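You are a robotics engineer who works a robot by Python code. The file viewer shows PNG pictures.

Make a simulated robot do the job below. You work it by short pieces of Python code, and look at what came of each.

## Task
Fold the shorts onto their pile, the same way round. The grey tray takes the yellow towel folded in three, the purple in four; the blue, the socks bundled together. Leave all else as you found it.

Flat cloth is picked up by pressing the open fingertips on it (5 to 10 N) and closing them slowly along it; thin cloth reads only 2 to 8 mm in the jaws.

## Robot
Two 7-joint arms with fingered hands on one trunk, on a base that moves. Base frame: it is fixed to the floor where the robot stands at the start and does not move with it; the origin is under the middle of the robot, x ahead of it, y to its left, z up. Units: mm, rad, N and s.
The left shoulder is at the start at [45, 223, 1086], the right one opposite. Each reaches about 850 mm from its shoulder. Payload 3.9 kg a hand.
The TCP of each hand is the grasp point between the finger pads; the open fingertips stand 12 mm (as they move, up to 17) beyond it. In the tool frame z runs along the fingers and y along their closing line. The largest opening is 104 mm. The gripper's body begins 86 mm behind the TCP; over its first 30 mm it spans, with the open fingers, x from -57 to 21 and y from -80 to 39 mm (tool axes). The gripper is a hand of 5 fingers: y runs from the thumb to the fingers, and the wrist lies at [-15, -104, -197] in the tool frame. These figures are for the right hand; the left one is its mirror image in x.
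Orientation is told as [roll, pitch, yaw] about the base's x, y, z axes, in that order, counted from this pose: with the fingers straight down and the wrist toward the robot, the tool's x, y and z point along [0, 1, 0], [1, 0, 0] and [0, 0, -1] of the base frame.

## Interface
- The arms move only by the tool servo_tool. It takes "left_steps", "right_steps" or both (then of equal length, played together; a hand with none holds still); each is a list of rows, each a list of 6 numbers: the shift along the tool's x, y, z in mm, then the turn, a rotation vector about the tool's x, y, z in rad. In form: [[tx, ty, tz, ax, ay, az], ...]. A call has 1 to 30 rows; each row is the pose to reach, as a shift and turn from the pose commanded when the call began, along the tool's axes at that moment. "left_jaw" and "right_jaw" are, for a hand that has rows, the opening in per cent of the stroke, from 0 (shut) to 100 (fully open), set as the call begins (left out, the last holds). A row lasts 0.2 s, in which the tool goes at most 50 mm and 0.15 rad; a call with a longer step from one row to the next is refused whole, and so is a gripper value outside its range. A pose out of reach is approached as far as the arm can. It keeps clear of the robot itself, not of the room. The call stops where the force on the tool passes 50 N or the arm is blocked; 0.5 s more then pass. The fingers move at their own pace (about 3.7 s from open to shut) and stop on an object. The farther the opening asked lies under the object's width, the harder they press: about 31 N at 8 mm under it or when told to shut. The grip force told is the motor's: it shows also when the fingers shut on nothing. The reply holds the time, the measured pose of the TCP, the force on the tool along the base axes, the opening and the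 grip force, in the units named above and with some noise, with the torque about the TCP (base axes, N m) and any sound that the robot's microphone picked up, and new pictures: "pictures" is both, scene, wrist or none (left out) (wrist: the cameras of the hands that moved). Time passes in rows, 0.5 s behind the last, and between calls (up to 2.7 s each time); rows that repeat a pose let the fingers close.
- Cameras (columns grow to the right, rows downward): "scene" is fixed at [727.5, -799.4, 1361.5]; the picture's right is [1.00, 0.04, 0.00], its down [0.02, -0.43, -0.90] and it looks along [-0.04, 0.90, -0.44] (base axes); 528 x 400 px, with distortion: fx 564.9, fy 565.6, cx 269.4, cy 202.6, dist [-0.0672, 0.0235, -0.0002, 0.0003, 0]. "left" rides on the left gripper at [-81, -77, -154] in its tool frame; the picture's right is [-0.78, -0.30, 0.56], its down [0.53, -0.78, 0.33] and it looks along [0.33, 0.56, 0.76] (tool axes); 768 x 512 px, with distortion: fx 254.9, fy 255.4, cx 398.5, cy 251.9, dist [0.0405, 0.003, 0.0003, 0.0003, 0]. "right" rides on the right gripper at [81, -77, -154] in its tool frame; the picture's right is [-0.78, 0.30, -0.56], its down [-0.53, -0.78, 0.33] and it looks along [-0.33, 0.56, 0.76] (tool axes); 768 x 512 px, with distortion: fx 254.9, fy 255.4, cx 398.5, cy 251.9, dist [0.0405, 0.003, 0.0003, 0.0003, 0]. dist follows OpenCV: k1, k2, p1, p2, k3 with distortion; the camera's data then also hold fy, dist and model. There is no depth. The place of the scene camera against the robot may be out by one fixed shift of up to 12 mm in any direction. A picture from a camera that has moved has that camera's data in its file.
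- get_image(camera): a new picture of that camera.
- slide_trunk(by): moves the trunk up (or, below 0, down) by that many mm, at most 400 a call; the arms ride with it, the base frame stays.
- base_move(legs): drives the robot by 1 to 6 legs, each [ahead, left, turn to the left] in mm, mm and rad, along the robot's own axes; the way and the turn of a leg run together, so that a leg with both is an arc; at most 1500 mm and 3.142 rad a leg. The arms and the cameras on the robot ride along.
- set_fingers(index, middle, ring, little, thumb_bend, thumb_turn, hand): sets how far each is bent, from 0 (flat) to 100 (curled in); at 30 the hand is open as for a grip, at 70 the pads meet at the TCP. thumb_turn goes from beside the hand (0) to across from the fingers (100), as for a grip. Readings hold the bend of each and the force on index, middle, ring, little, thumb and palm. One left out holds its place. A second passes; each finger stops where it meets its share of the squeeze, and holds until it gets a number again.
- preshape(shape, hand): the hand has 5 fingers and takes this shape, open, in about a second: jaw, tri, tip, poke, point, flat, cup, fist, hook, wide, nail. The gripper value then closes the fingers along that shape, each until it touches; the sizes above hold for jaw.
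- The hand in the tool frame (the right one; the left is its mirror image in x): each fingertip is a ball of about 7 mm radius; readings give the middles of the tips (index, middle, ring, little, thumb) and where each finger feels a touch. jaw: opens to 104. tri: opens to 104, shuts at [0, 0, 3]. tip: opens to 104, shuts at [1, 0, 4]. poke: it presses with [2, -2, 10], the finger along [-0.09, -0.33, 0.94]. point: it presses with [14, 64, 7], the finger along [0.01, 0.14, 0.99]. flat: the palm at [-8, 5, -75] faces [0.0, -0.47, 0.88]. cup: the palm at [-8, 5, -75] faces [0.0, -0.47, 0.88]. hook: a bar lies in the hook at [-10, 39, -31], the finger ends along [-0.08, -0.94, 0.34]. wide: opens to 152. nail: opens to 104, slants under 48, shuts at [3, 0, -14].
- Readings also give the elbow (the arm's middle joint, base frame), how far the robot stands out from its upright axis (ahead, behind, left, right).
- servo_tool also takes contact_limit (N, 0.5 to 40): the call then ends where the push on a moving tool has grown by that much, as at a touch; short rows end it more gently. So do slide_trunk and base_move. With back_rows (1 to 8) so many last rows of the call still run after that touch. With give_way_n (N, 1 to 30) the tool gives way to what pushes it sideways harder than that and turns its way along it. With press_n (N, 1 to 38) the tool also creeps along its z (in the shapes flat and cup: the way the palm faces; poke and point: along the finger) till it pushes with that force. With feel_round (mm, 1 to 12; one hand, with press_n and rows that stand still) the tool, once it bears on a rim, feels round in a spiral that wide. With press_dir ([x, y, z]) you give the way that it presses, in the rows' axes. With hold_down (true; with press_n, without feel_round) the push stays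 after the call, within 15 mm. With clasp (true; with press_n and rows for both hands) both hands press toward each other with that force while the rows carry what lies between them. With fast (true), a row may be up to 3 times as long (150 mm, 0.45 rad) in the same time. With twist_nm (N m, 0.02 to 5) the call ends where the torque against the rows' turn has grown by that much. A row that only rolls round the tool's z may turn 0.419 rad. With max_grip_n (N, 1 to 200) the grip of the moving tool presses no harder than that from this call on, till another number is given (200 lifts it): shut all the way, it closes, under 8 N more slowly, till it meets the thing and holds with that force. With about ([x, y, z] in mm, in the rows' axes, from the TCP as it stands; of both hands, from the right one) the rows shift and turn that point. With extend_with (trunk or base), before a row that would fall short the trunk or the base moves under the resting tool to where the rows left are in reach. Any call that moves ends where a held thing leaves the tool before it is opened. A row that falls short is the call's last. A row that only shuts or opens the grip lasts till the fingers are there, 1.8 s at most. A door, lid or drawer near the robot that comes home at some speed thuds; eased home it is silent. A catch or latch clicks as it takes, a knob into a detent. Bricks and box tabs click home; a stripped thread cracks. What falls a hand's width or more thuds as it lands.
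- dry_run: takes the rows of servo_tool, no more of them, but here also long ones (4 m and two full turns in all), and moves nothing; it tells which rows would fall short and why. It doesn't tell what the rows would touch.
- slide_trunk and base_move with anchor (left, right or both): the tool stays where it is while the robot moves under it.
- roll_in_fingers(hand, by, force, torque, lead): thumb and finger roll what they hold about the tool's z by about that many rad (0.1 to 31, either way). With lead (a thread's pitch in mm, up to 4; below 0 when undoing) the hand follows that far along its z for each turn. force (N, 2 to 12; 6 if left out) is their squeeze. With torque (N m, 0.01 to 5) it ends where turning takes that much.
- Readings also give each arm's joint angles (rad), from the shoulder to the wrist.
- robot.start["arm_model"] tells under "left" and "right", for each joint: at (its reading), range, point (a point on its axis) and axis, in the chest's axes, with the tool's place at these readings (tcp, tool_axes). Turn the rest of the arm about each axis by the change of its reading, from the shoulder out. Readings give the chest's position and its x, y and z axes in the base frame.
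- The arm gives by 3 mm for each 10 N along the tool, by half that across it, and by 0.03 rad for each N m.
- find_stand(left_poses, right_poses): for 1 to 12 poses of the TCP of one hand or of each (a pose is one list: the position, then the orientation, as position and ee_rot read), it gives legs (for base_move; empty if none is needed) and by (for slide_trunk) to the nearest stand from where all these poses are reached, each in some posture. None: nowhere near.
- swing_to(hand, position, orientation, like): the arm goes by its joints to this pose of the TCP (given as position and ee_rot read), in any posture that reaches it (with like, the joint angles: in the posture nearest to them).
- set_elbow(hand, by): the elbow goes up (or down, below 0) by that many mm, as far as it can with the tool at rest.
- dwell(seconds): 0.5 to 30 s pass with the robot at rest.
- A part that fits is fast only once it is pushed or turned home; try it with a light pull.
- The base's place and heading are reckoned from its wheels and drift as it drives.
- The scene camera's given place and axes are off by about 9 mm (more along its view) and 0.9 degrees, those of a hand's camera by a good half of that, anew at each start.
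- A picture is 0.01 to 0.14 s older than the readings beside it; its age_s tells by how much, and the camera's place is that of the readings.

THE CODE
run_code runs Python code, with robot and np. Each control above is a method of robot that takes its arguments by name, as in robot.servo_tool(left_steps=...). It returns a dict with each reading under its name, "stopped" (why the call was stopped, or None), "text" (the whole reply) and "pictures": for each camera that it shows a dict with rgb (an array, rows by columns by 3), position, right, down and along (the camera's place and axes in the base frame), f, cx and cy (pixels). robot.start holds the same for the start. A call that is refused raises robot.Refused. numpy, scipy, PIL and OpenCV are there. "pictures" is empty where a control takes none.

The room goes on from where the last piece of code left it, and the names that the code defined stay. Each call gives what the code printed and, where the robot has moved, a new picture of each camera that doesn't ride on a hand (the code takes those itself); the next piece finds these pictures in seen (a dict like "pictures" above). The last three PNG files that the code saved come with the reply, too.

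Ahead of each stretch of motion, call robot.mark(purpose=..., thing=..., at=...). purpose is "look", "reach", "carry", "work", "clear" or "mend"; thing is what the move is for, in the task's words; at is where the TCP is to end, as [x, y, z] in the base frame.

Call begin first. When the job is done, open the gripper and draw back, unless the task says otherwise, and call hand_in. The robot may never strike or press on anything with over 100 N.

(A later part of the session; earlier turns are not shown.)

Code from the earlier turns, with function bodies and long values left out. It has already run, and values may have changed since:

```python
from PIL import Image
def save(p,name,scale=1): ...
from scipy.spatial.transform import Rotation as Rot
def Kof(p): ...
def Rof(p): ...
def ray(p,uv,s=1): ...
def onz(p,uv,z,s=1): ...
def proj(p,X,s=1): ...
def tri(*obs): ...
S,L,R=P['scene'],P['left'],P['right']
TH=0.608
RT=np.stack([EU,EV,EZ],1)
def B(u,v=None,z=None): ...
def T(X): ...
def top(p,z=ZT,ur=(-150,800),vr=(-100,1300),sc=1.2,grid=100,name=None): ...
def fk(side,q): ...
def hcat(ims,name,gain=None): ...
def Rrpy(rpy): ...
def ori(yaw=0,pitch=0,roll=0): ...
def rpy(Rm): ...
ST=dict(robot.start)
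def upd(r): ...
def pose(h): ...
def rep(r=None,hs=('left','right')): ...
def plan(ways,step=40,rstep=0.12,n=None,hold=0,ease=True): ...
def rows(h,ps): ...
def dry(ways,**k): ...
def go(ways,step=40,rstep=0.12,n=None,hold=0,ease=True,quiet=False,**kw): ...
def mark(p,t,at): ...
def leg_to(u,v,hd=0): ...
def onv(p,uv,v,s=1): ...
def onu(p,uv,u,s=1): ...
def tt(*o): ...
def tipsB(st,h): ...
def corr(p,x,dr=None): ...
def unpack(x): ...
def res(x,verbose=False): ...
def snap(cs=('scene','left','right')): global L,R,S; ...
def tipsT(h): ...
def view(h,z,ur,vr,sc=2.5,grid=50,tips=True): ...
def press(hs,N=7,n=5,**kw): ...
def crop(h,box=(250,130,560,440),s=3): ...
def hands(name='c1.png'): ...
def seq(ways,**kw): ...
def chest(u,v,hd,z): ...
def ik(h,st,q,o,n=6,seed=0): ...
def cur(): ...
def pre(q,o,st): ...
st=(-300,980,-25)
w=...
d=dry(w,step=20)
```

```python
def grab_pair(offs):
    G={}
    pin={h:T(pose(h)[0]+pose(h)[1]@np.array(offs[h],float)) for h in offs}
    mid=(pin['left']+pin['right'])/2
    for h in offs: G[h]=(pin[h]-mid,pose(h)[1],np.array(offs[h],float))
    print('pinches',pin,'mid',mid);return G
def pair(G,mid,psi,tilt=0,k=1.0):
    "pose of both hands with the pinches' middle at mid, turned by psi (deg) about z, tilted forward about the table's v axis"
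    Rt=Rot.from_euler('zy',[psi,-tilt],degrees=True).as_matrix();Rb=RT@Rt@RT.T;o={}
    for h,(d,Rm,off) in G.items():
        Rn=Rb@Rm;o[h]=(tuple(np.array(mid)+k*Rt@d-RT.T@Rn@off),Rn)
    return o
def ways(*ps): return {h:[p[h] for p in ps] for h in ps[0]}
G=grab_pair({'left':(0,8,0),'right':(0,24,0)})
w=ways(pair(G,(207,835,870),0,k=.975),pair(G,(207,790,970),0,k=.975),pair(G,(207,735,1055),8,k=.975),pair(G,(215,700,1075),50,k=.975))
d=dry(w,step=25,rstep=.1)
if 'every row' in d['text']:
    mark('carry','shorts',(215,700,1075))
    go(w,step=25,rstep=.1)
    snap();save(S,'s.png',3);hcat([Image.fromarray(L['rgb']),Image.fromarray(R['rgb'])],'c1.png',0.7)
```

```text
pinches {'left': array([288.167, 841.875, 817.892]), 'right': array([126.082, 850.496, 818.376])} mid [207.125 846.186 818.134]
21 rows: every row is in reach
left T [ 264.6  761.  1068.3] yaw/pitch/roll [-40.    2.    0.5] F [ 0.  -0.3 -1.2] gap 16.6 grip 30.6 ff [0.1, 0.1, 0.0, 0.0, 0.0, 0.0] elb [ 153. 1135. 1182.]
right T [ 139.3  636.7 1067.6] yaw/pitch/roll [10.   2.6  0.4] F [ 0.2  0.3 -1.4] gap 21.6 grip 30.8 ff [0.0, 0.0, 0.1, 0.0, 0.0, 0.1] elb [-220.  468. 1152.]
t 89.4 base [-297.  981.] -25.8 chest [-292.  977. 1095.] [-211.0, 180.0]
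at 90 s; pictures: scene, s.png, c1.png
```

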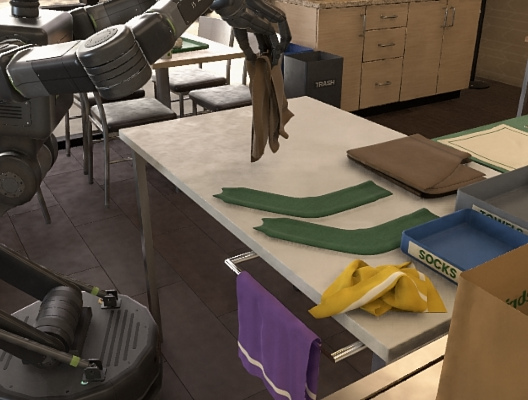

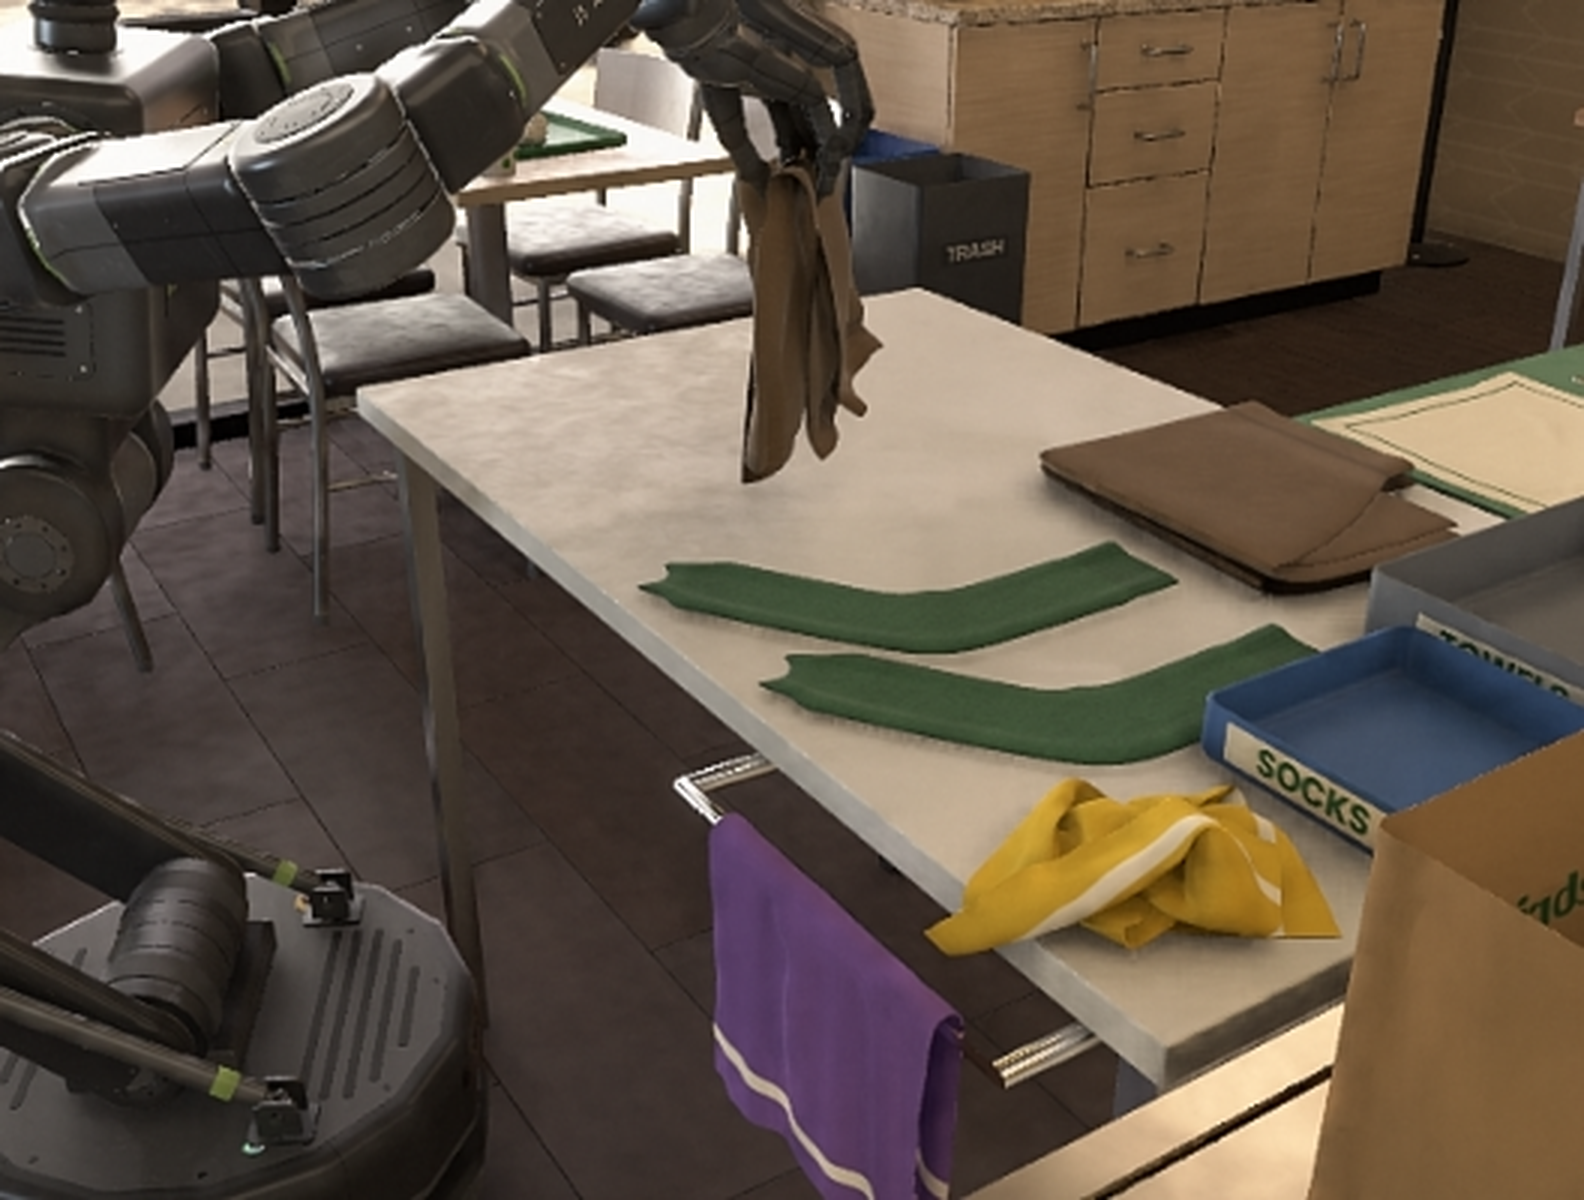

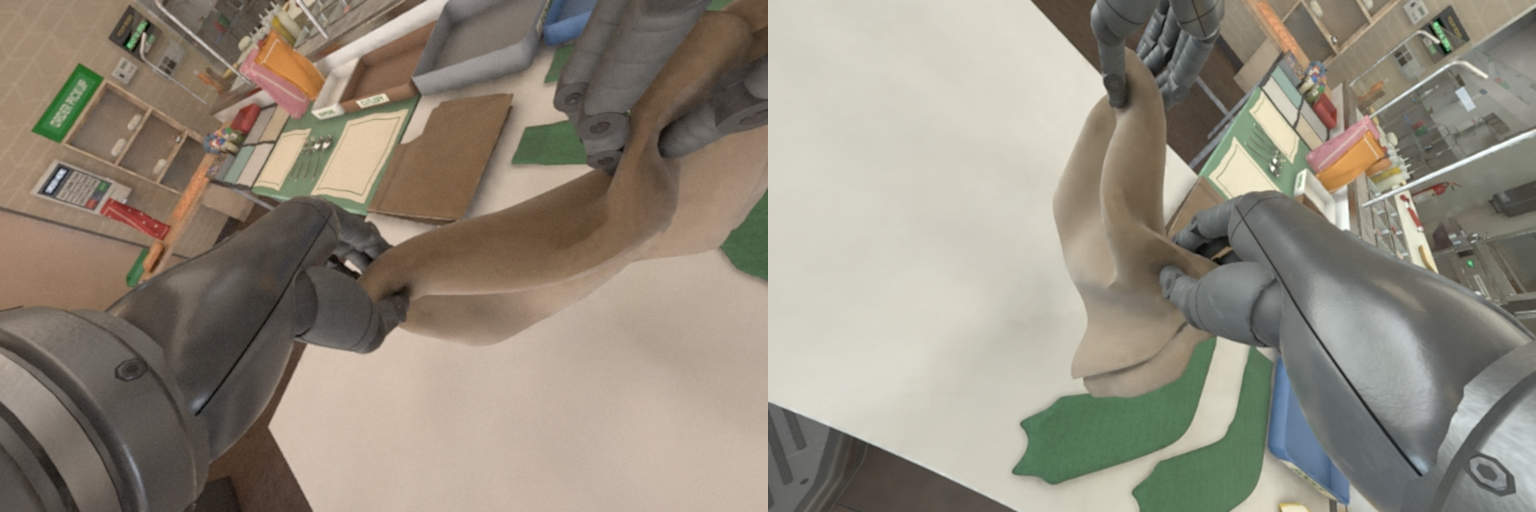

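```python
print('lowest',tt((S,(748,482),3),(R,(305,377),1)))
print('waist corner',onv(S,(880,345),790,3),onv(S,(860,412),680,3))
mark('carry','shorts',(430,480,1070))
r=upd(robot.base_move(legs=[leg_to(-140,500,2)]));rep(r)
snap();save(S,'s.png',3);hcat([Image.fromarray(L['rgb']),Image.fromarray(R['rgb'])],'c1.png',0.7)
hcat([view('left',825,(300,760),(250,750),1.8),view('right',825,(300,760),(250,750),1.8)],'t1.png',0.7)
```

```text
lowest (array([111.2, 606.3, 858.7]), [6.4, 6.4])
waist corner [367.773 790.    879.457] [272.266 680.    865.388]
left T [ 457.2  576.2 1067.5] yaw/pitch/roll [-11.9   2.    0.5] F [-0.  -0.4 -1.2] gap 16.6 grip 31.6 ff [0.1, 0.0, 0.1, 0.1, 0.0, 0.0] elb [ 182.  853. 1181.]
right T [ 404.3  407.6 1067.3] yaw/pitch/roll [38.2  2.6  0.4] F [ 0.3  0.5 -1.4] gap 21.6 grip 31.2 ff [0.1, 0.0, 0.0, 0.1, 0.0, 0.0] elb [ 168.   88. 1152.]
t 94.2 base [-144.  501.] 2.3 chest [-135.  503. 1095.] [-211.0, 180.0]
at 95 s; pictures: scene, s.png, c1.png, t1.png
```

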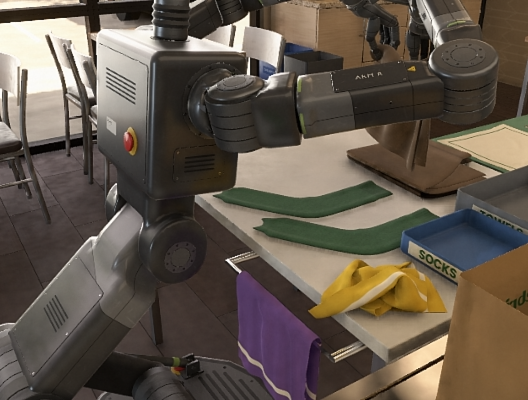

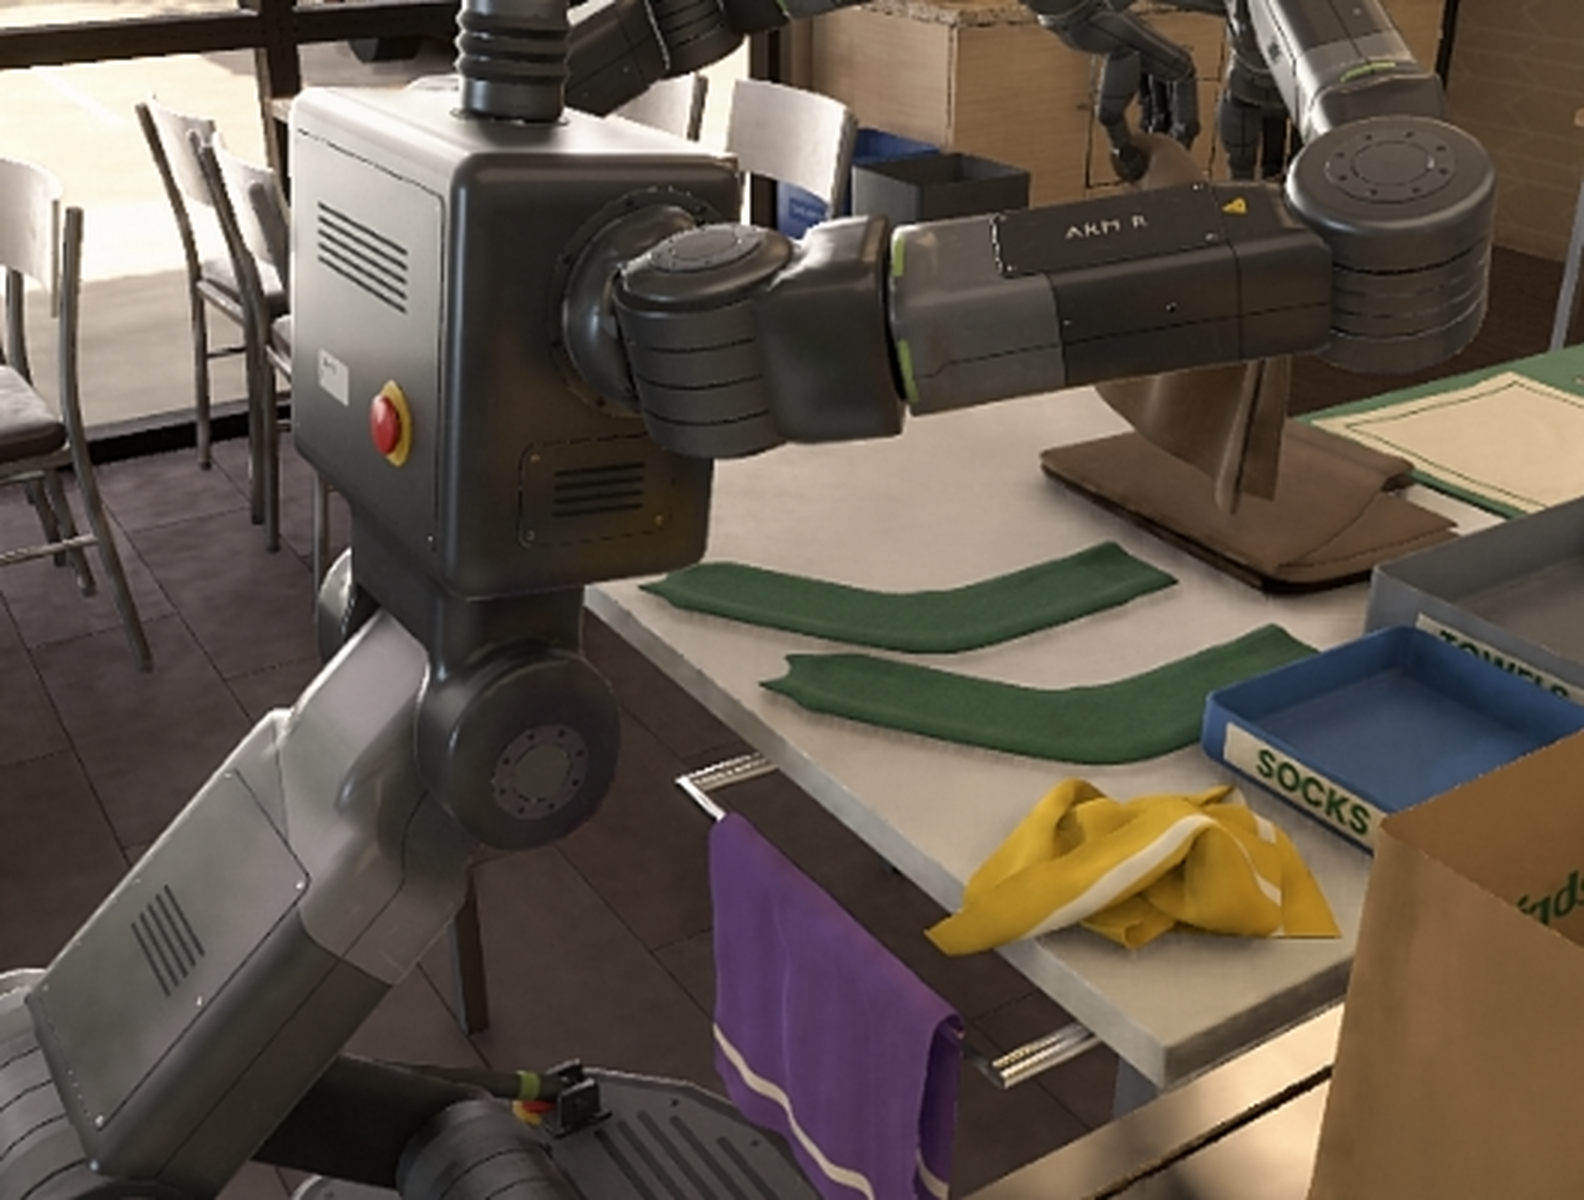

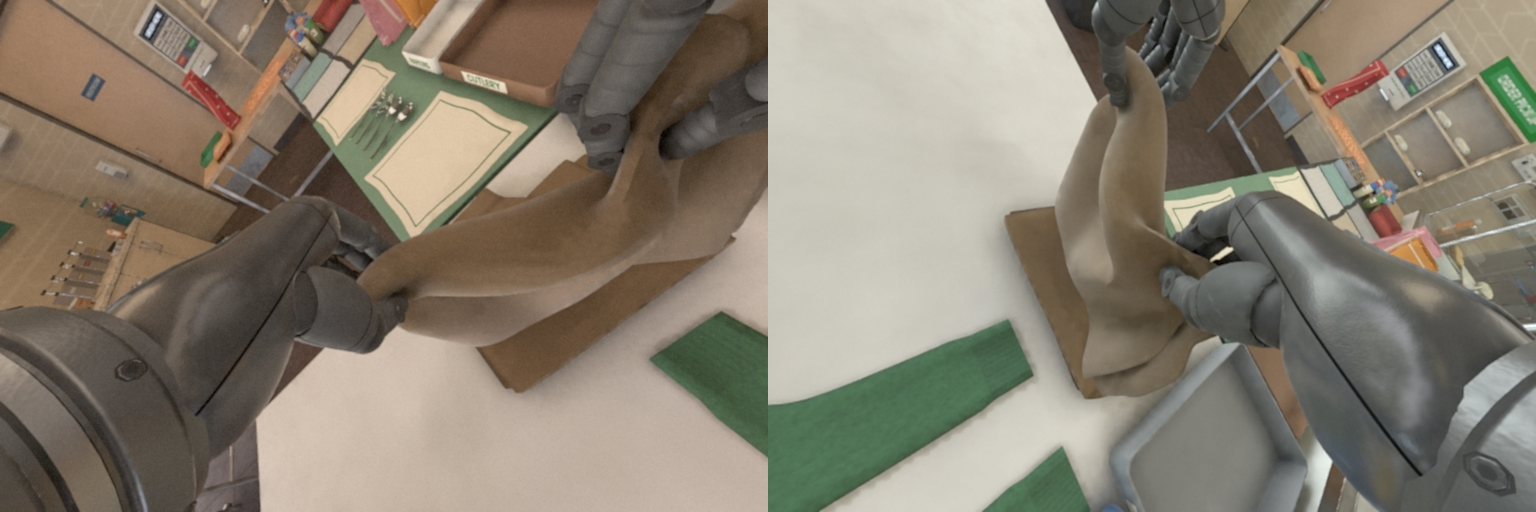

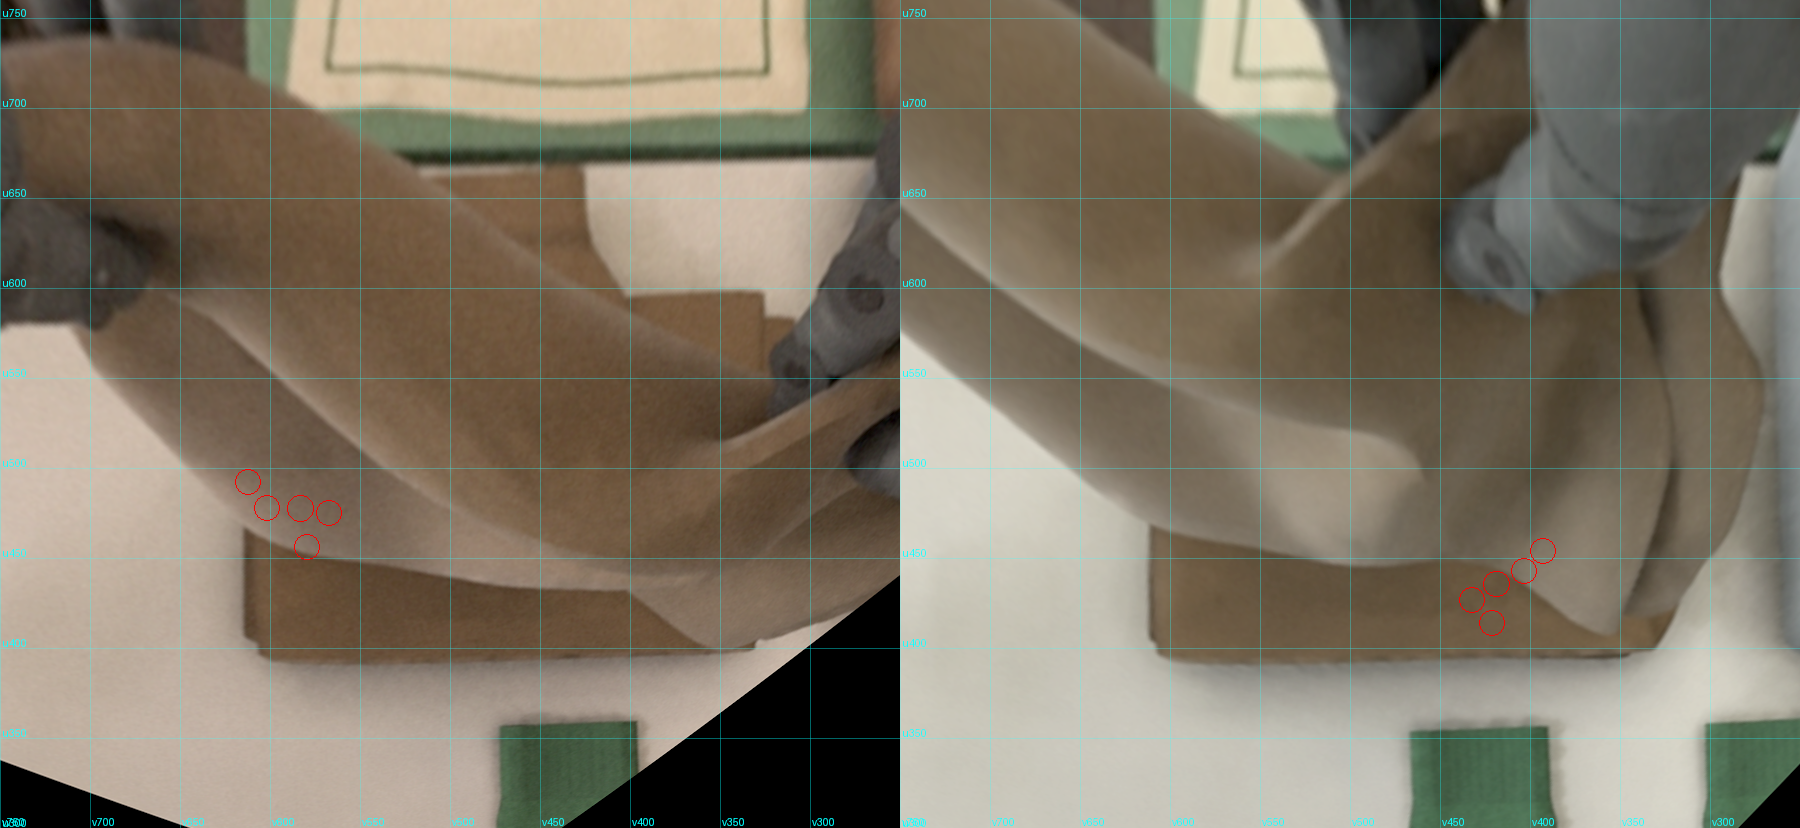

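```python
k=.975
w=ways(pair(G,(560,492,1080),89,12,k),pair(G,(655,491,1068),91,25,k),pair(G,(652,491,1030),91,25,k),pair(G,(615,491,1002),91,25,k))
w2=ways(pair(G,(555,491,958),91,25,k),pair(G,(495,491,903),91,25,k),pair(G,(458,491,864),91,25,k))
d=dry({h:w[h]+w2[h] for h in w},step=25,rstep=.1)
if 'every row' in d['text']:
    mark('carry','shorts',(458,491,864))
    go(w,step=22,rstep=.1)
    snap();save(S,'s.png',3);hcat([Image.fromarray(L['rgb']),Image.fromarray(R['rgb'])],'c1.png',0.7)
```

```text
24 rows: every row is in reach
left T [610.6 570.1 998.5] yaw/pitch/roll [ 0.7 27.8 -0.3] F [ 0.8 -0.7 -1. ] gap 16.6 grip 30.7 ff [0.0, 0.0, 0.0, 0.0, 0.1, 0.0] elb [ 210.  801. 1123.]
right T [599.4 393.7 992.9] yaw/pitch/roll [ 54.5  18.1 -20.1] F [ 0.1  0.4 -0.8] gap 21.6 grip 31.1 ff [0.1, 0.1, 0.1, 0.1, 0.0, 0.0] elb [ 206.  140. 1085.]
t 101.3 base [-145.  501.] 2.3 chest [-135.  503. 1095.] [-211.0, 180.0]
at 102 s; pictures: scene, s.png, c1.png
```

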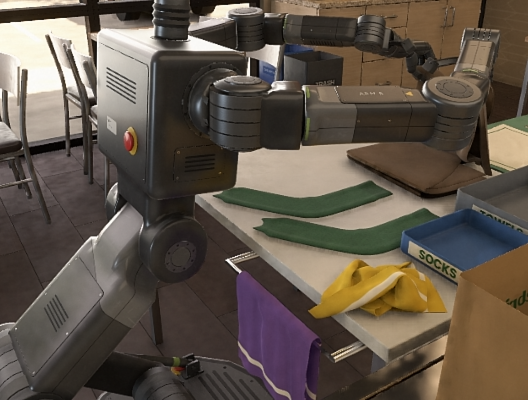

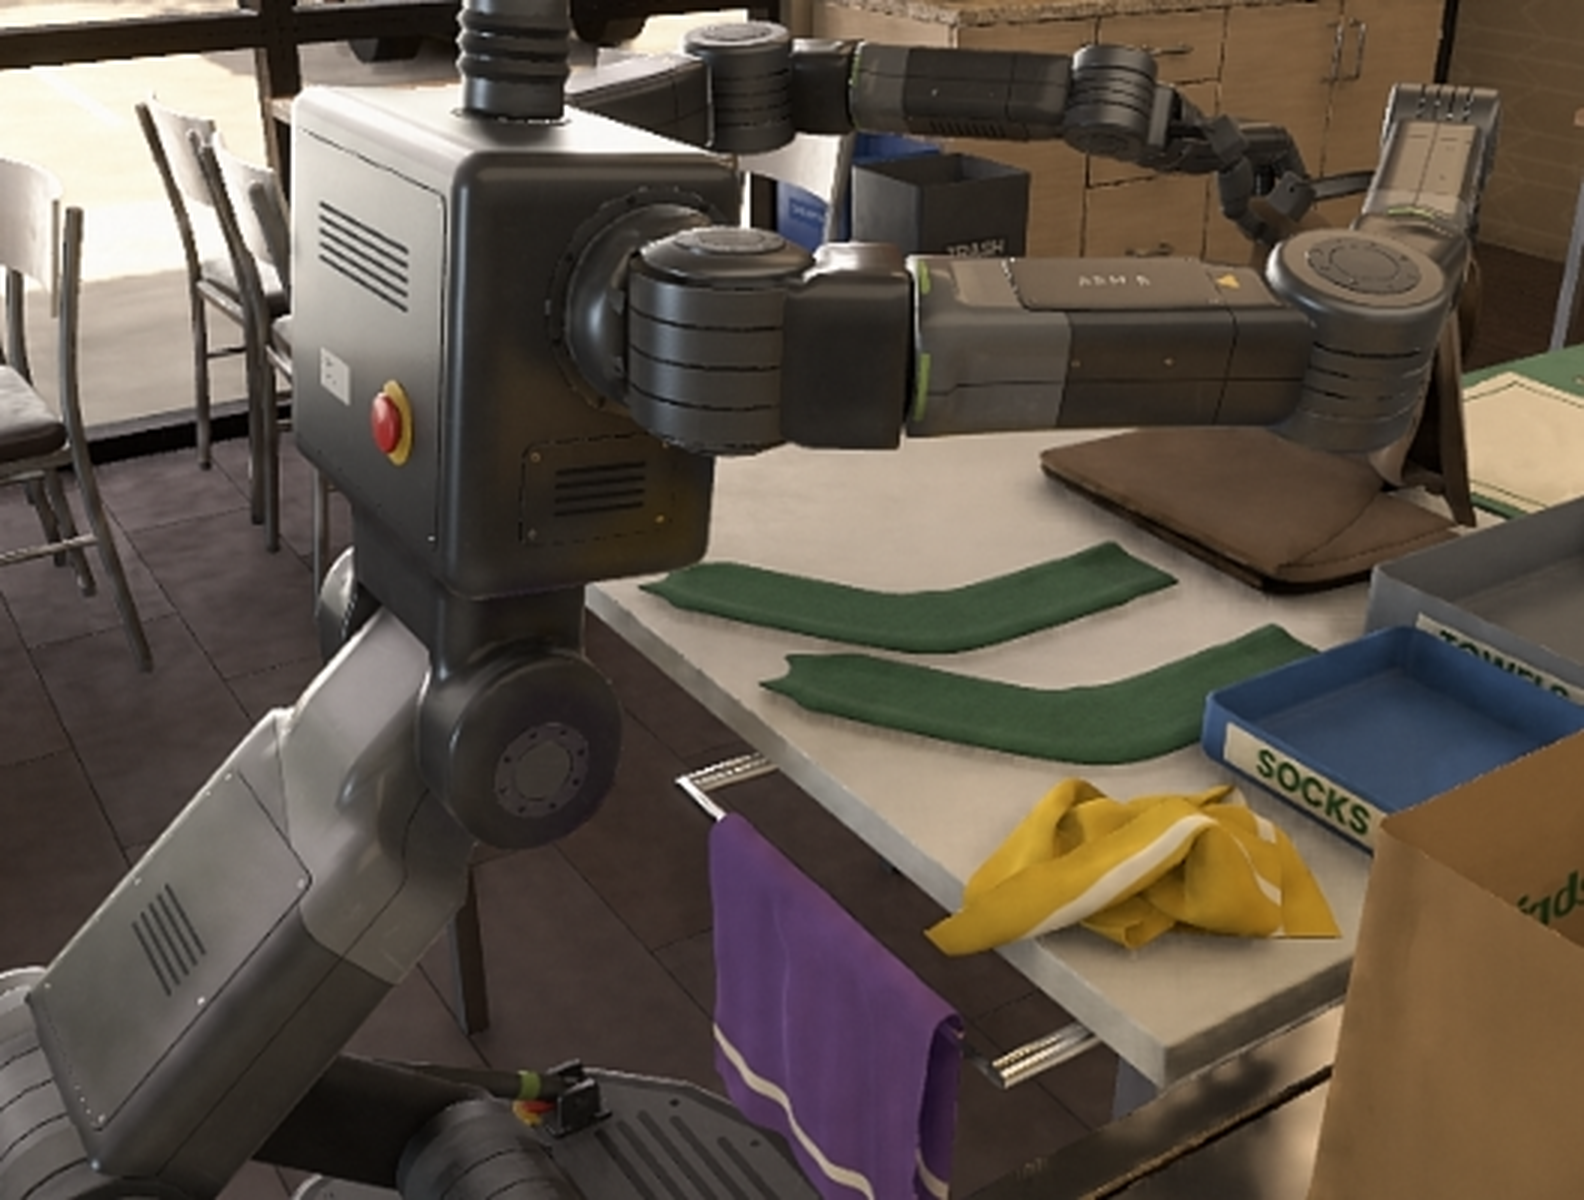

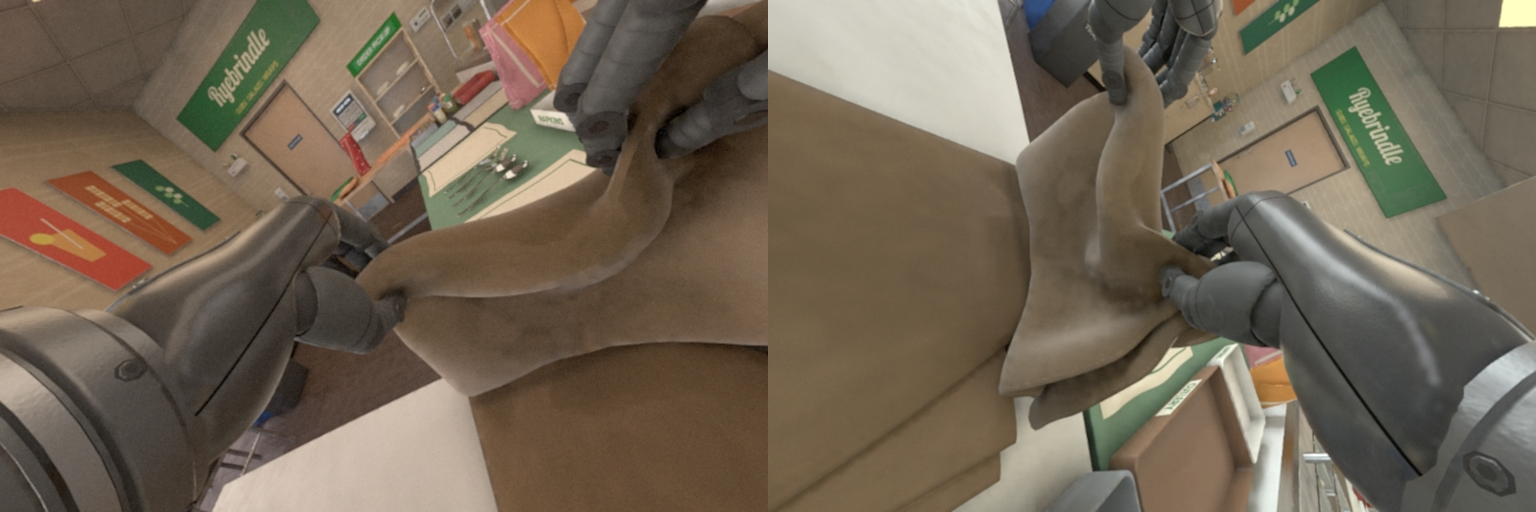

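```python
go(w2,step=20,rstep=.1)
snap();save(S,'s.png',3);hcat([Image.fromarray(L['rgb']),Image.fromarray(R['rgb'])],'c1.png',0.7)
hcat([view('left',840,(300,760),(250,750),1.8),view('right',840,(300,760),(250,750),1.8)],'t1.png',0.7)
```

```text
left T [453.5 569.5 862.2] yaw/pitch/roll [ 0.7 27.9 -0.3] F [ 1.5  0.1 -0.1] gap 16.6 grip 31.1 ff [0.0, 0.1, 0.1, 0.0, 0.0, 0.1] elb [ 185.  869. 1052.]
right T [442.1 393.5 855.7] yaw/pitch/roll [ 54.5  18.3 -20.2] F [1.4 0.1 0. ] gap 21.6 grip 30.9 ff [0.0, 0.1, 0.1, 0.0, 0.0, 0.0] elb [ 128.   49. 1014.]
t 104.8 base [-144.  501.] 2.3 chest [-136.  503. 1096.] [-211.0, 180.0]
at 105 s; pictures: scene, s.png, c1.png, t1.png
```

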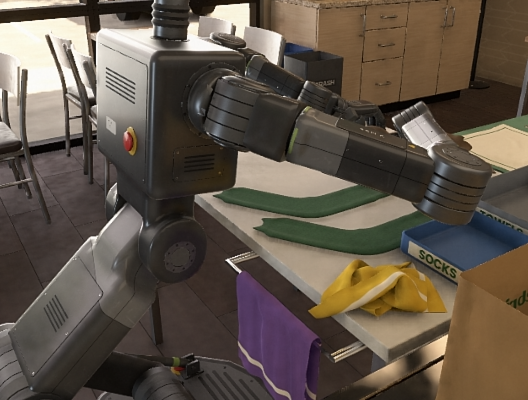

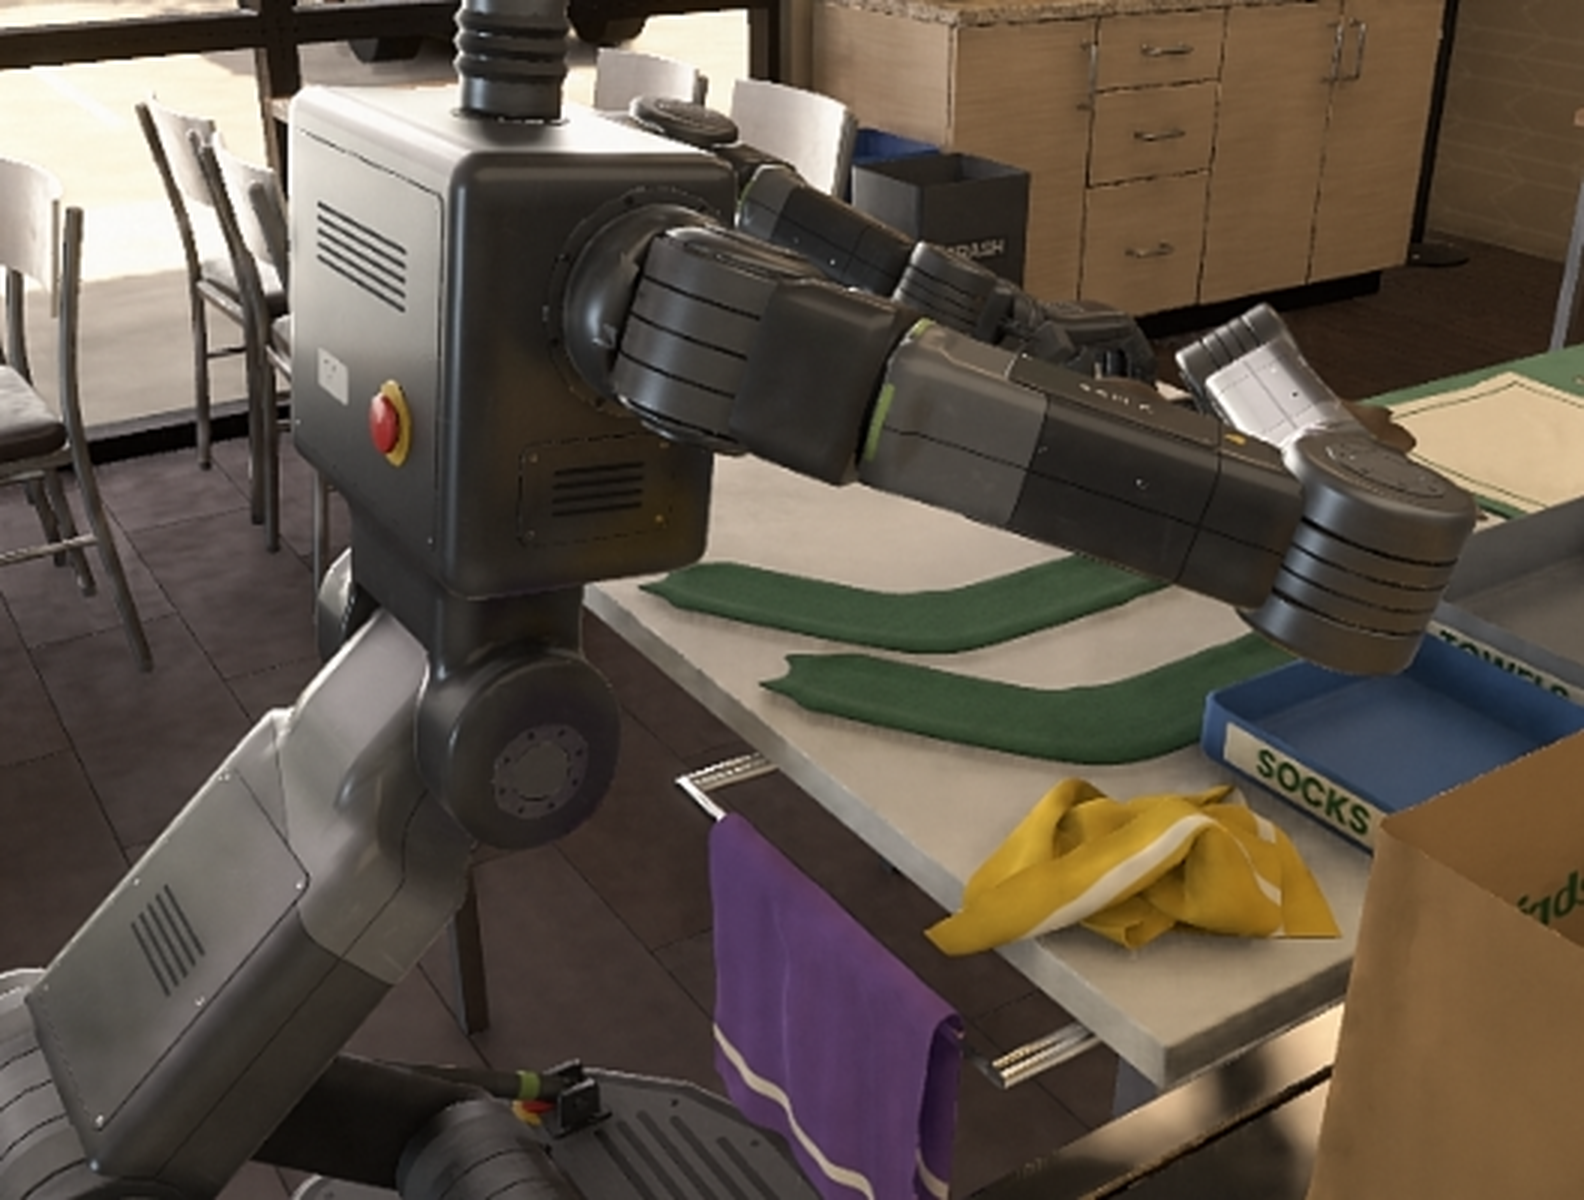

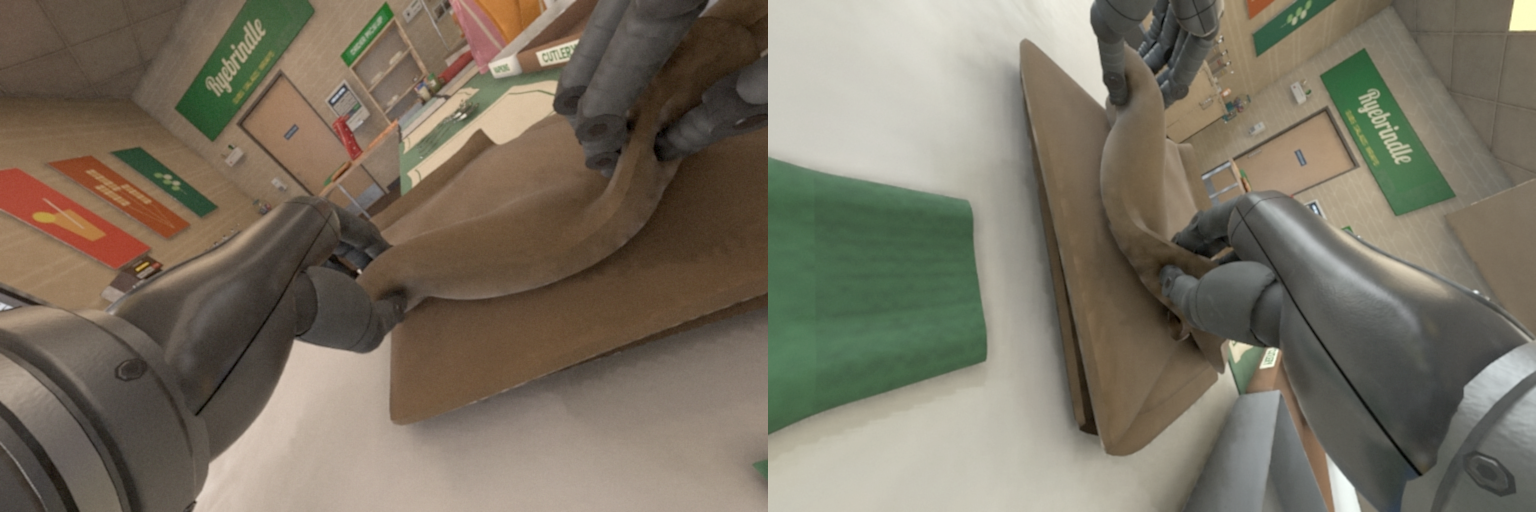

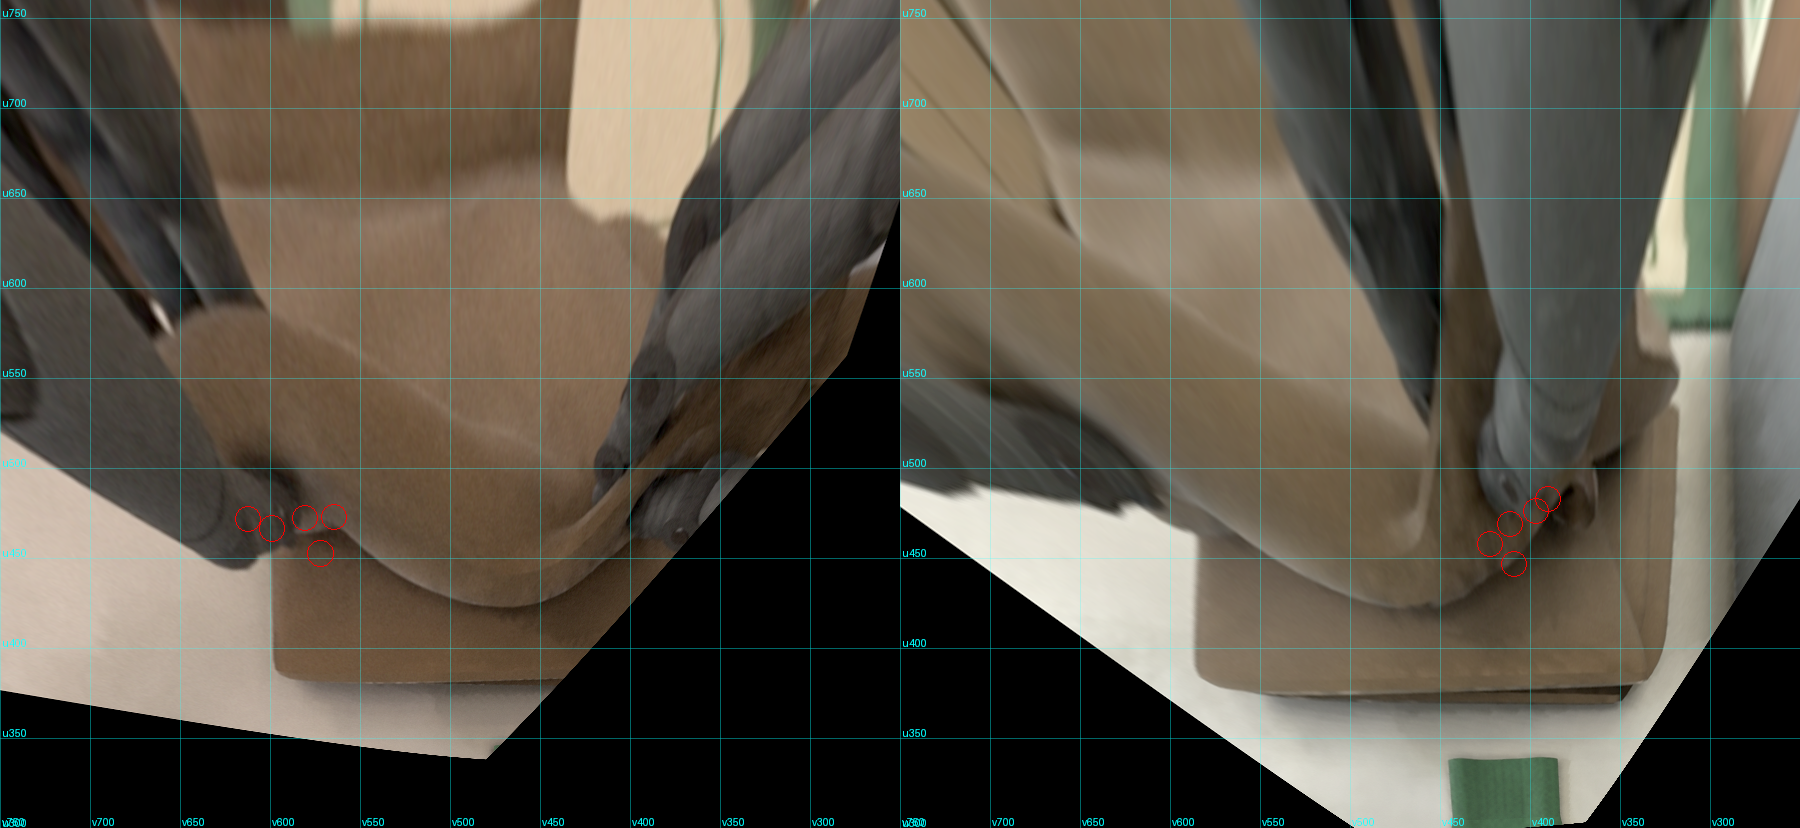

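```python
a=pair(G,(456,491,862),91,20,k);b=pair(G,(445,491,860),91,10,1.0);c=pair(G,(385,491,863),91,8,1.0);d_=pair(G,(350,491,905),91,0,1.0)
mark('clear','shorts',(350,400,905))
r=seq({h:[(*a[h],2),(*b[h],5),(*c[h],6),(*d_[h],3)] for h in a},left_jaw=50,right_jaw=55)
snap();save(S,'s.png',3);hcat([Image.fromarray(L['rgb']),Image.fromarray(R['rgb'])],'c1.png',0.7)
hcat([view('left',840,(300,760),(250,750),1.8),view('right',840,(300,760),(250,750),1.8)],'t1.png',0.7)
```

```text
left T [345.  571.8 904. ] yaw/pitch/roll [0.7 2.6 0.2] F [0.3 0.  0.1] gap 51.5 grip 0.0 ff [0.1, 0.0, 0.1, 0.1, 0.0, 0.0] elb [ 181.  884. 1108.]
right T [331.5 392.  903.7] yaw/pitch/roll [50.2  3.   0. ] F [ 0.1  0.  -0.4] gap 56.9 grip 0.0 ff [0.0, 0.0, 0.0, 0.1, 0.0, 0.0] elb [ 121.   32. 1064.]
t 108.6 base [-145.  501.] 2.3 chest [-137.  503. 1096.] [-211.0, 180.0]
at 109 s; pictures: scene, s.png, c1.png, t1.png
```

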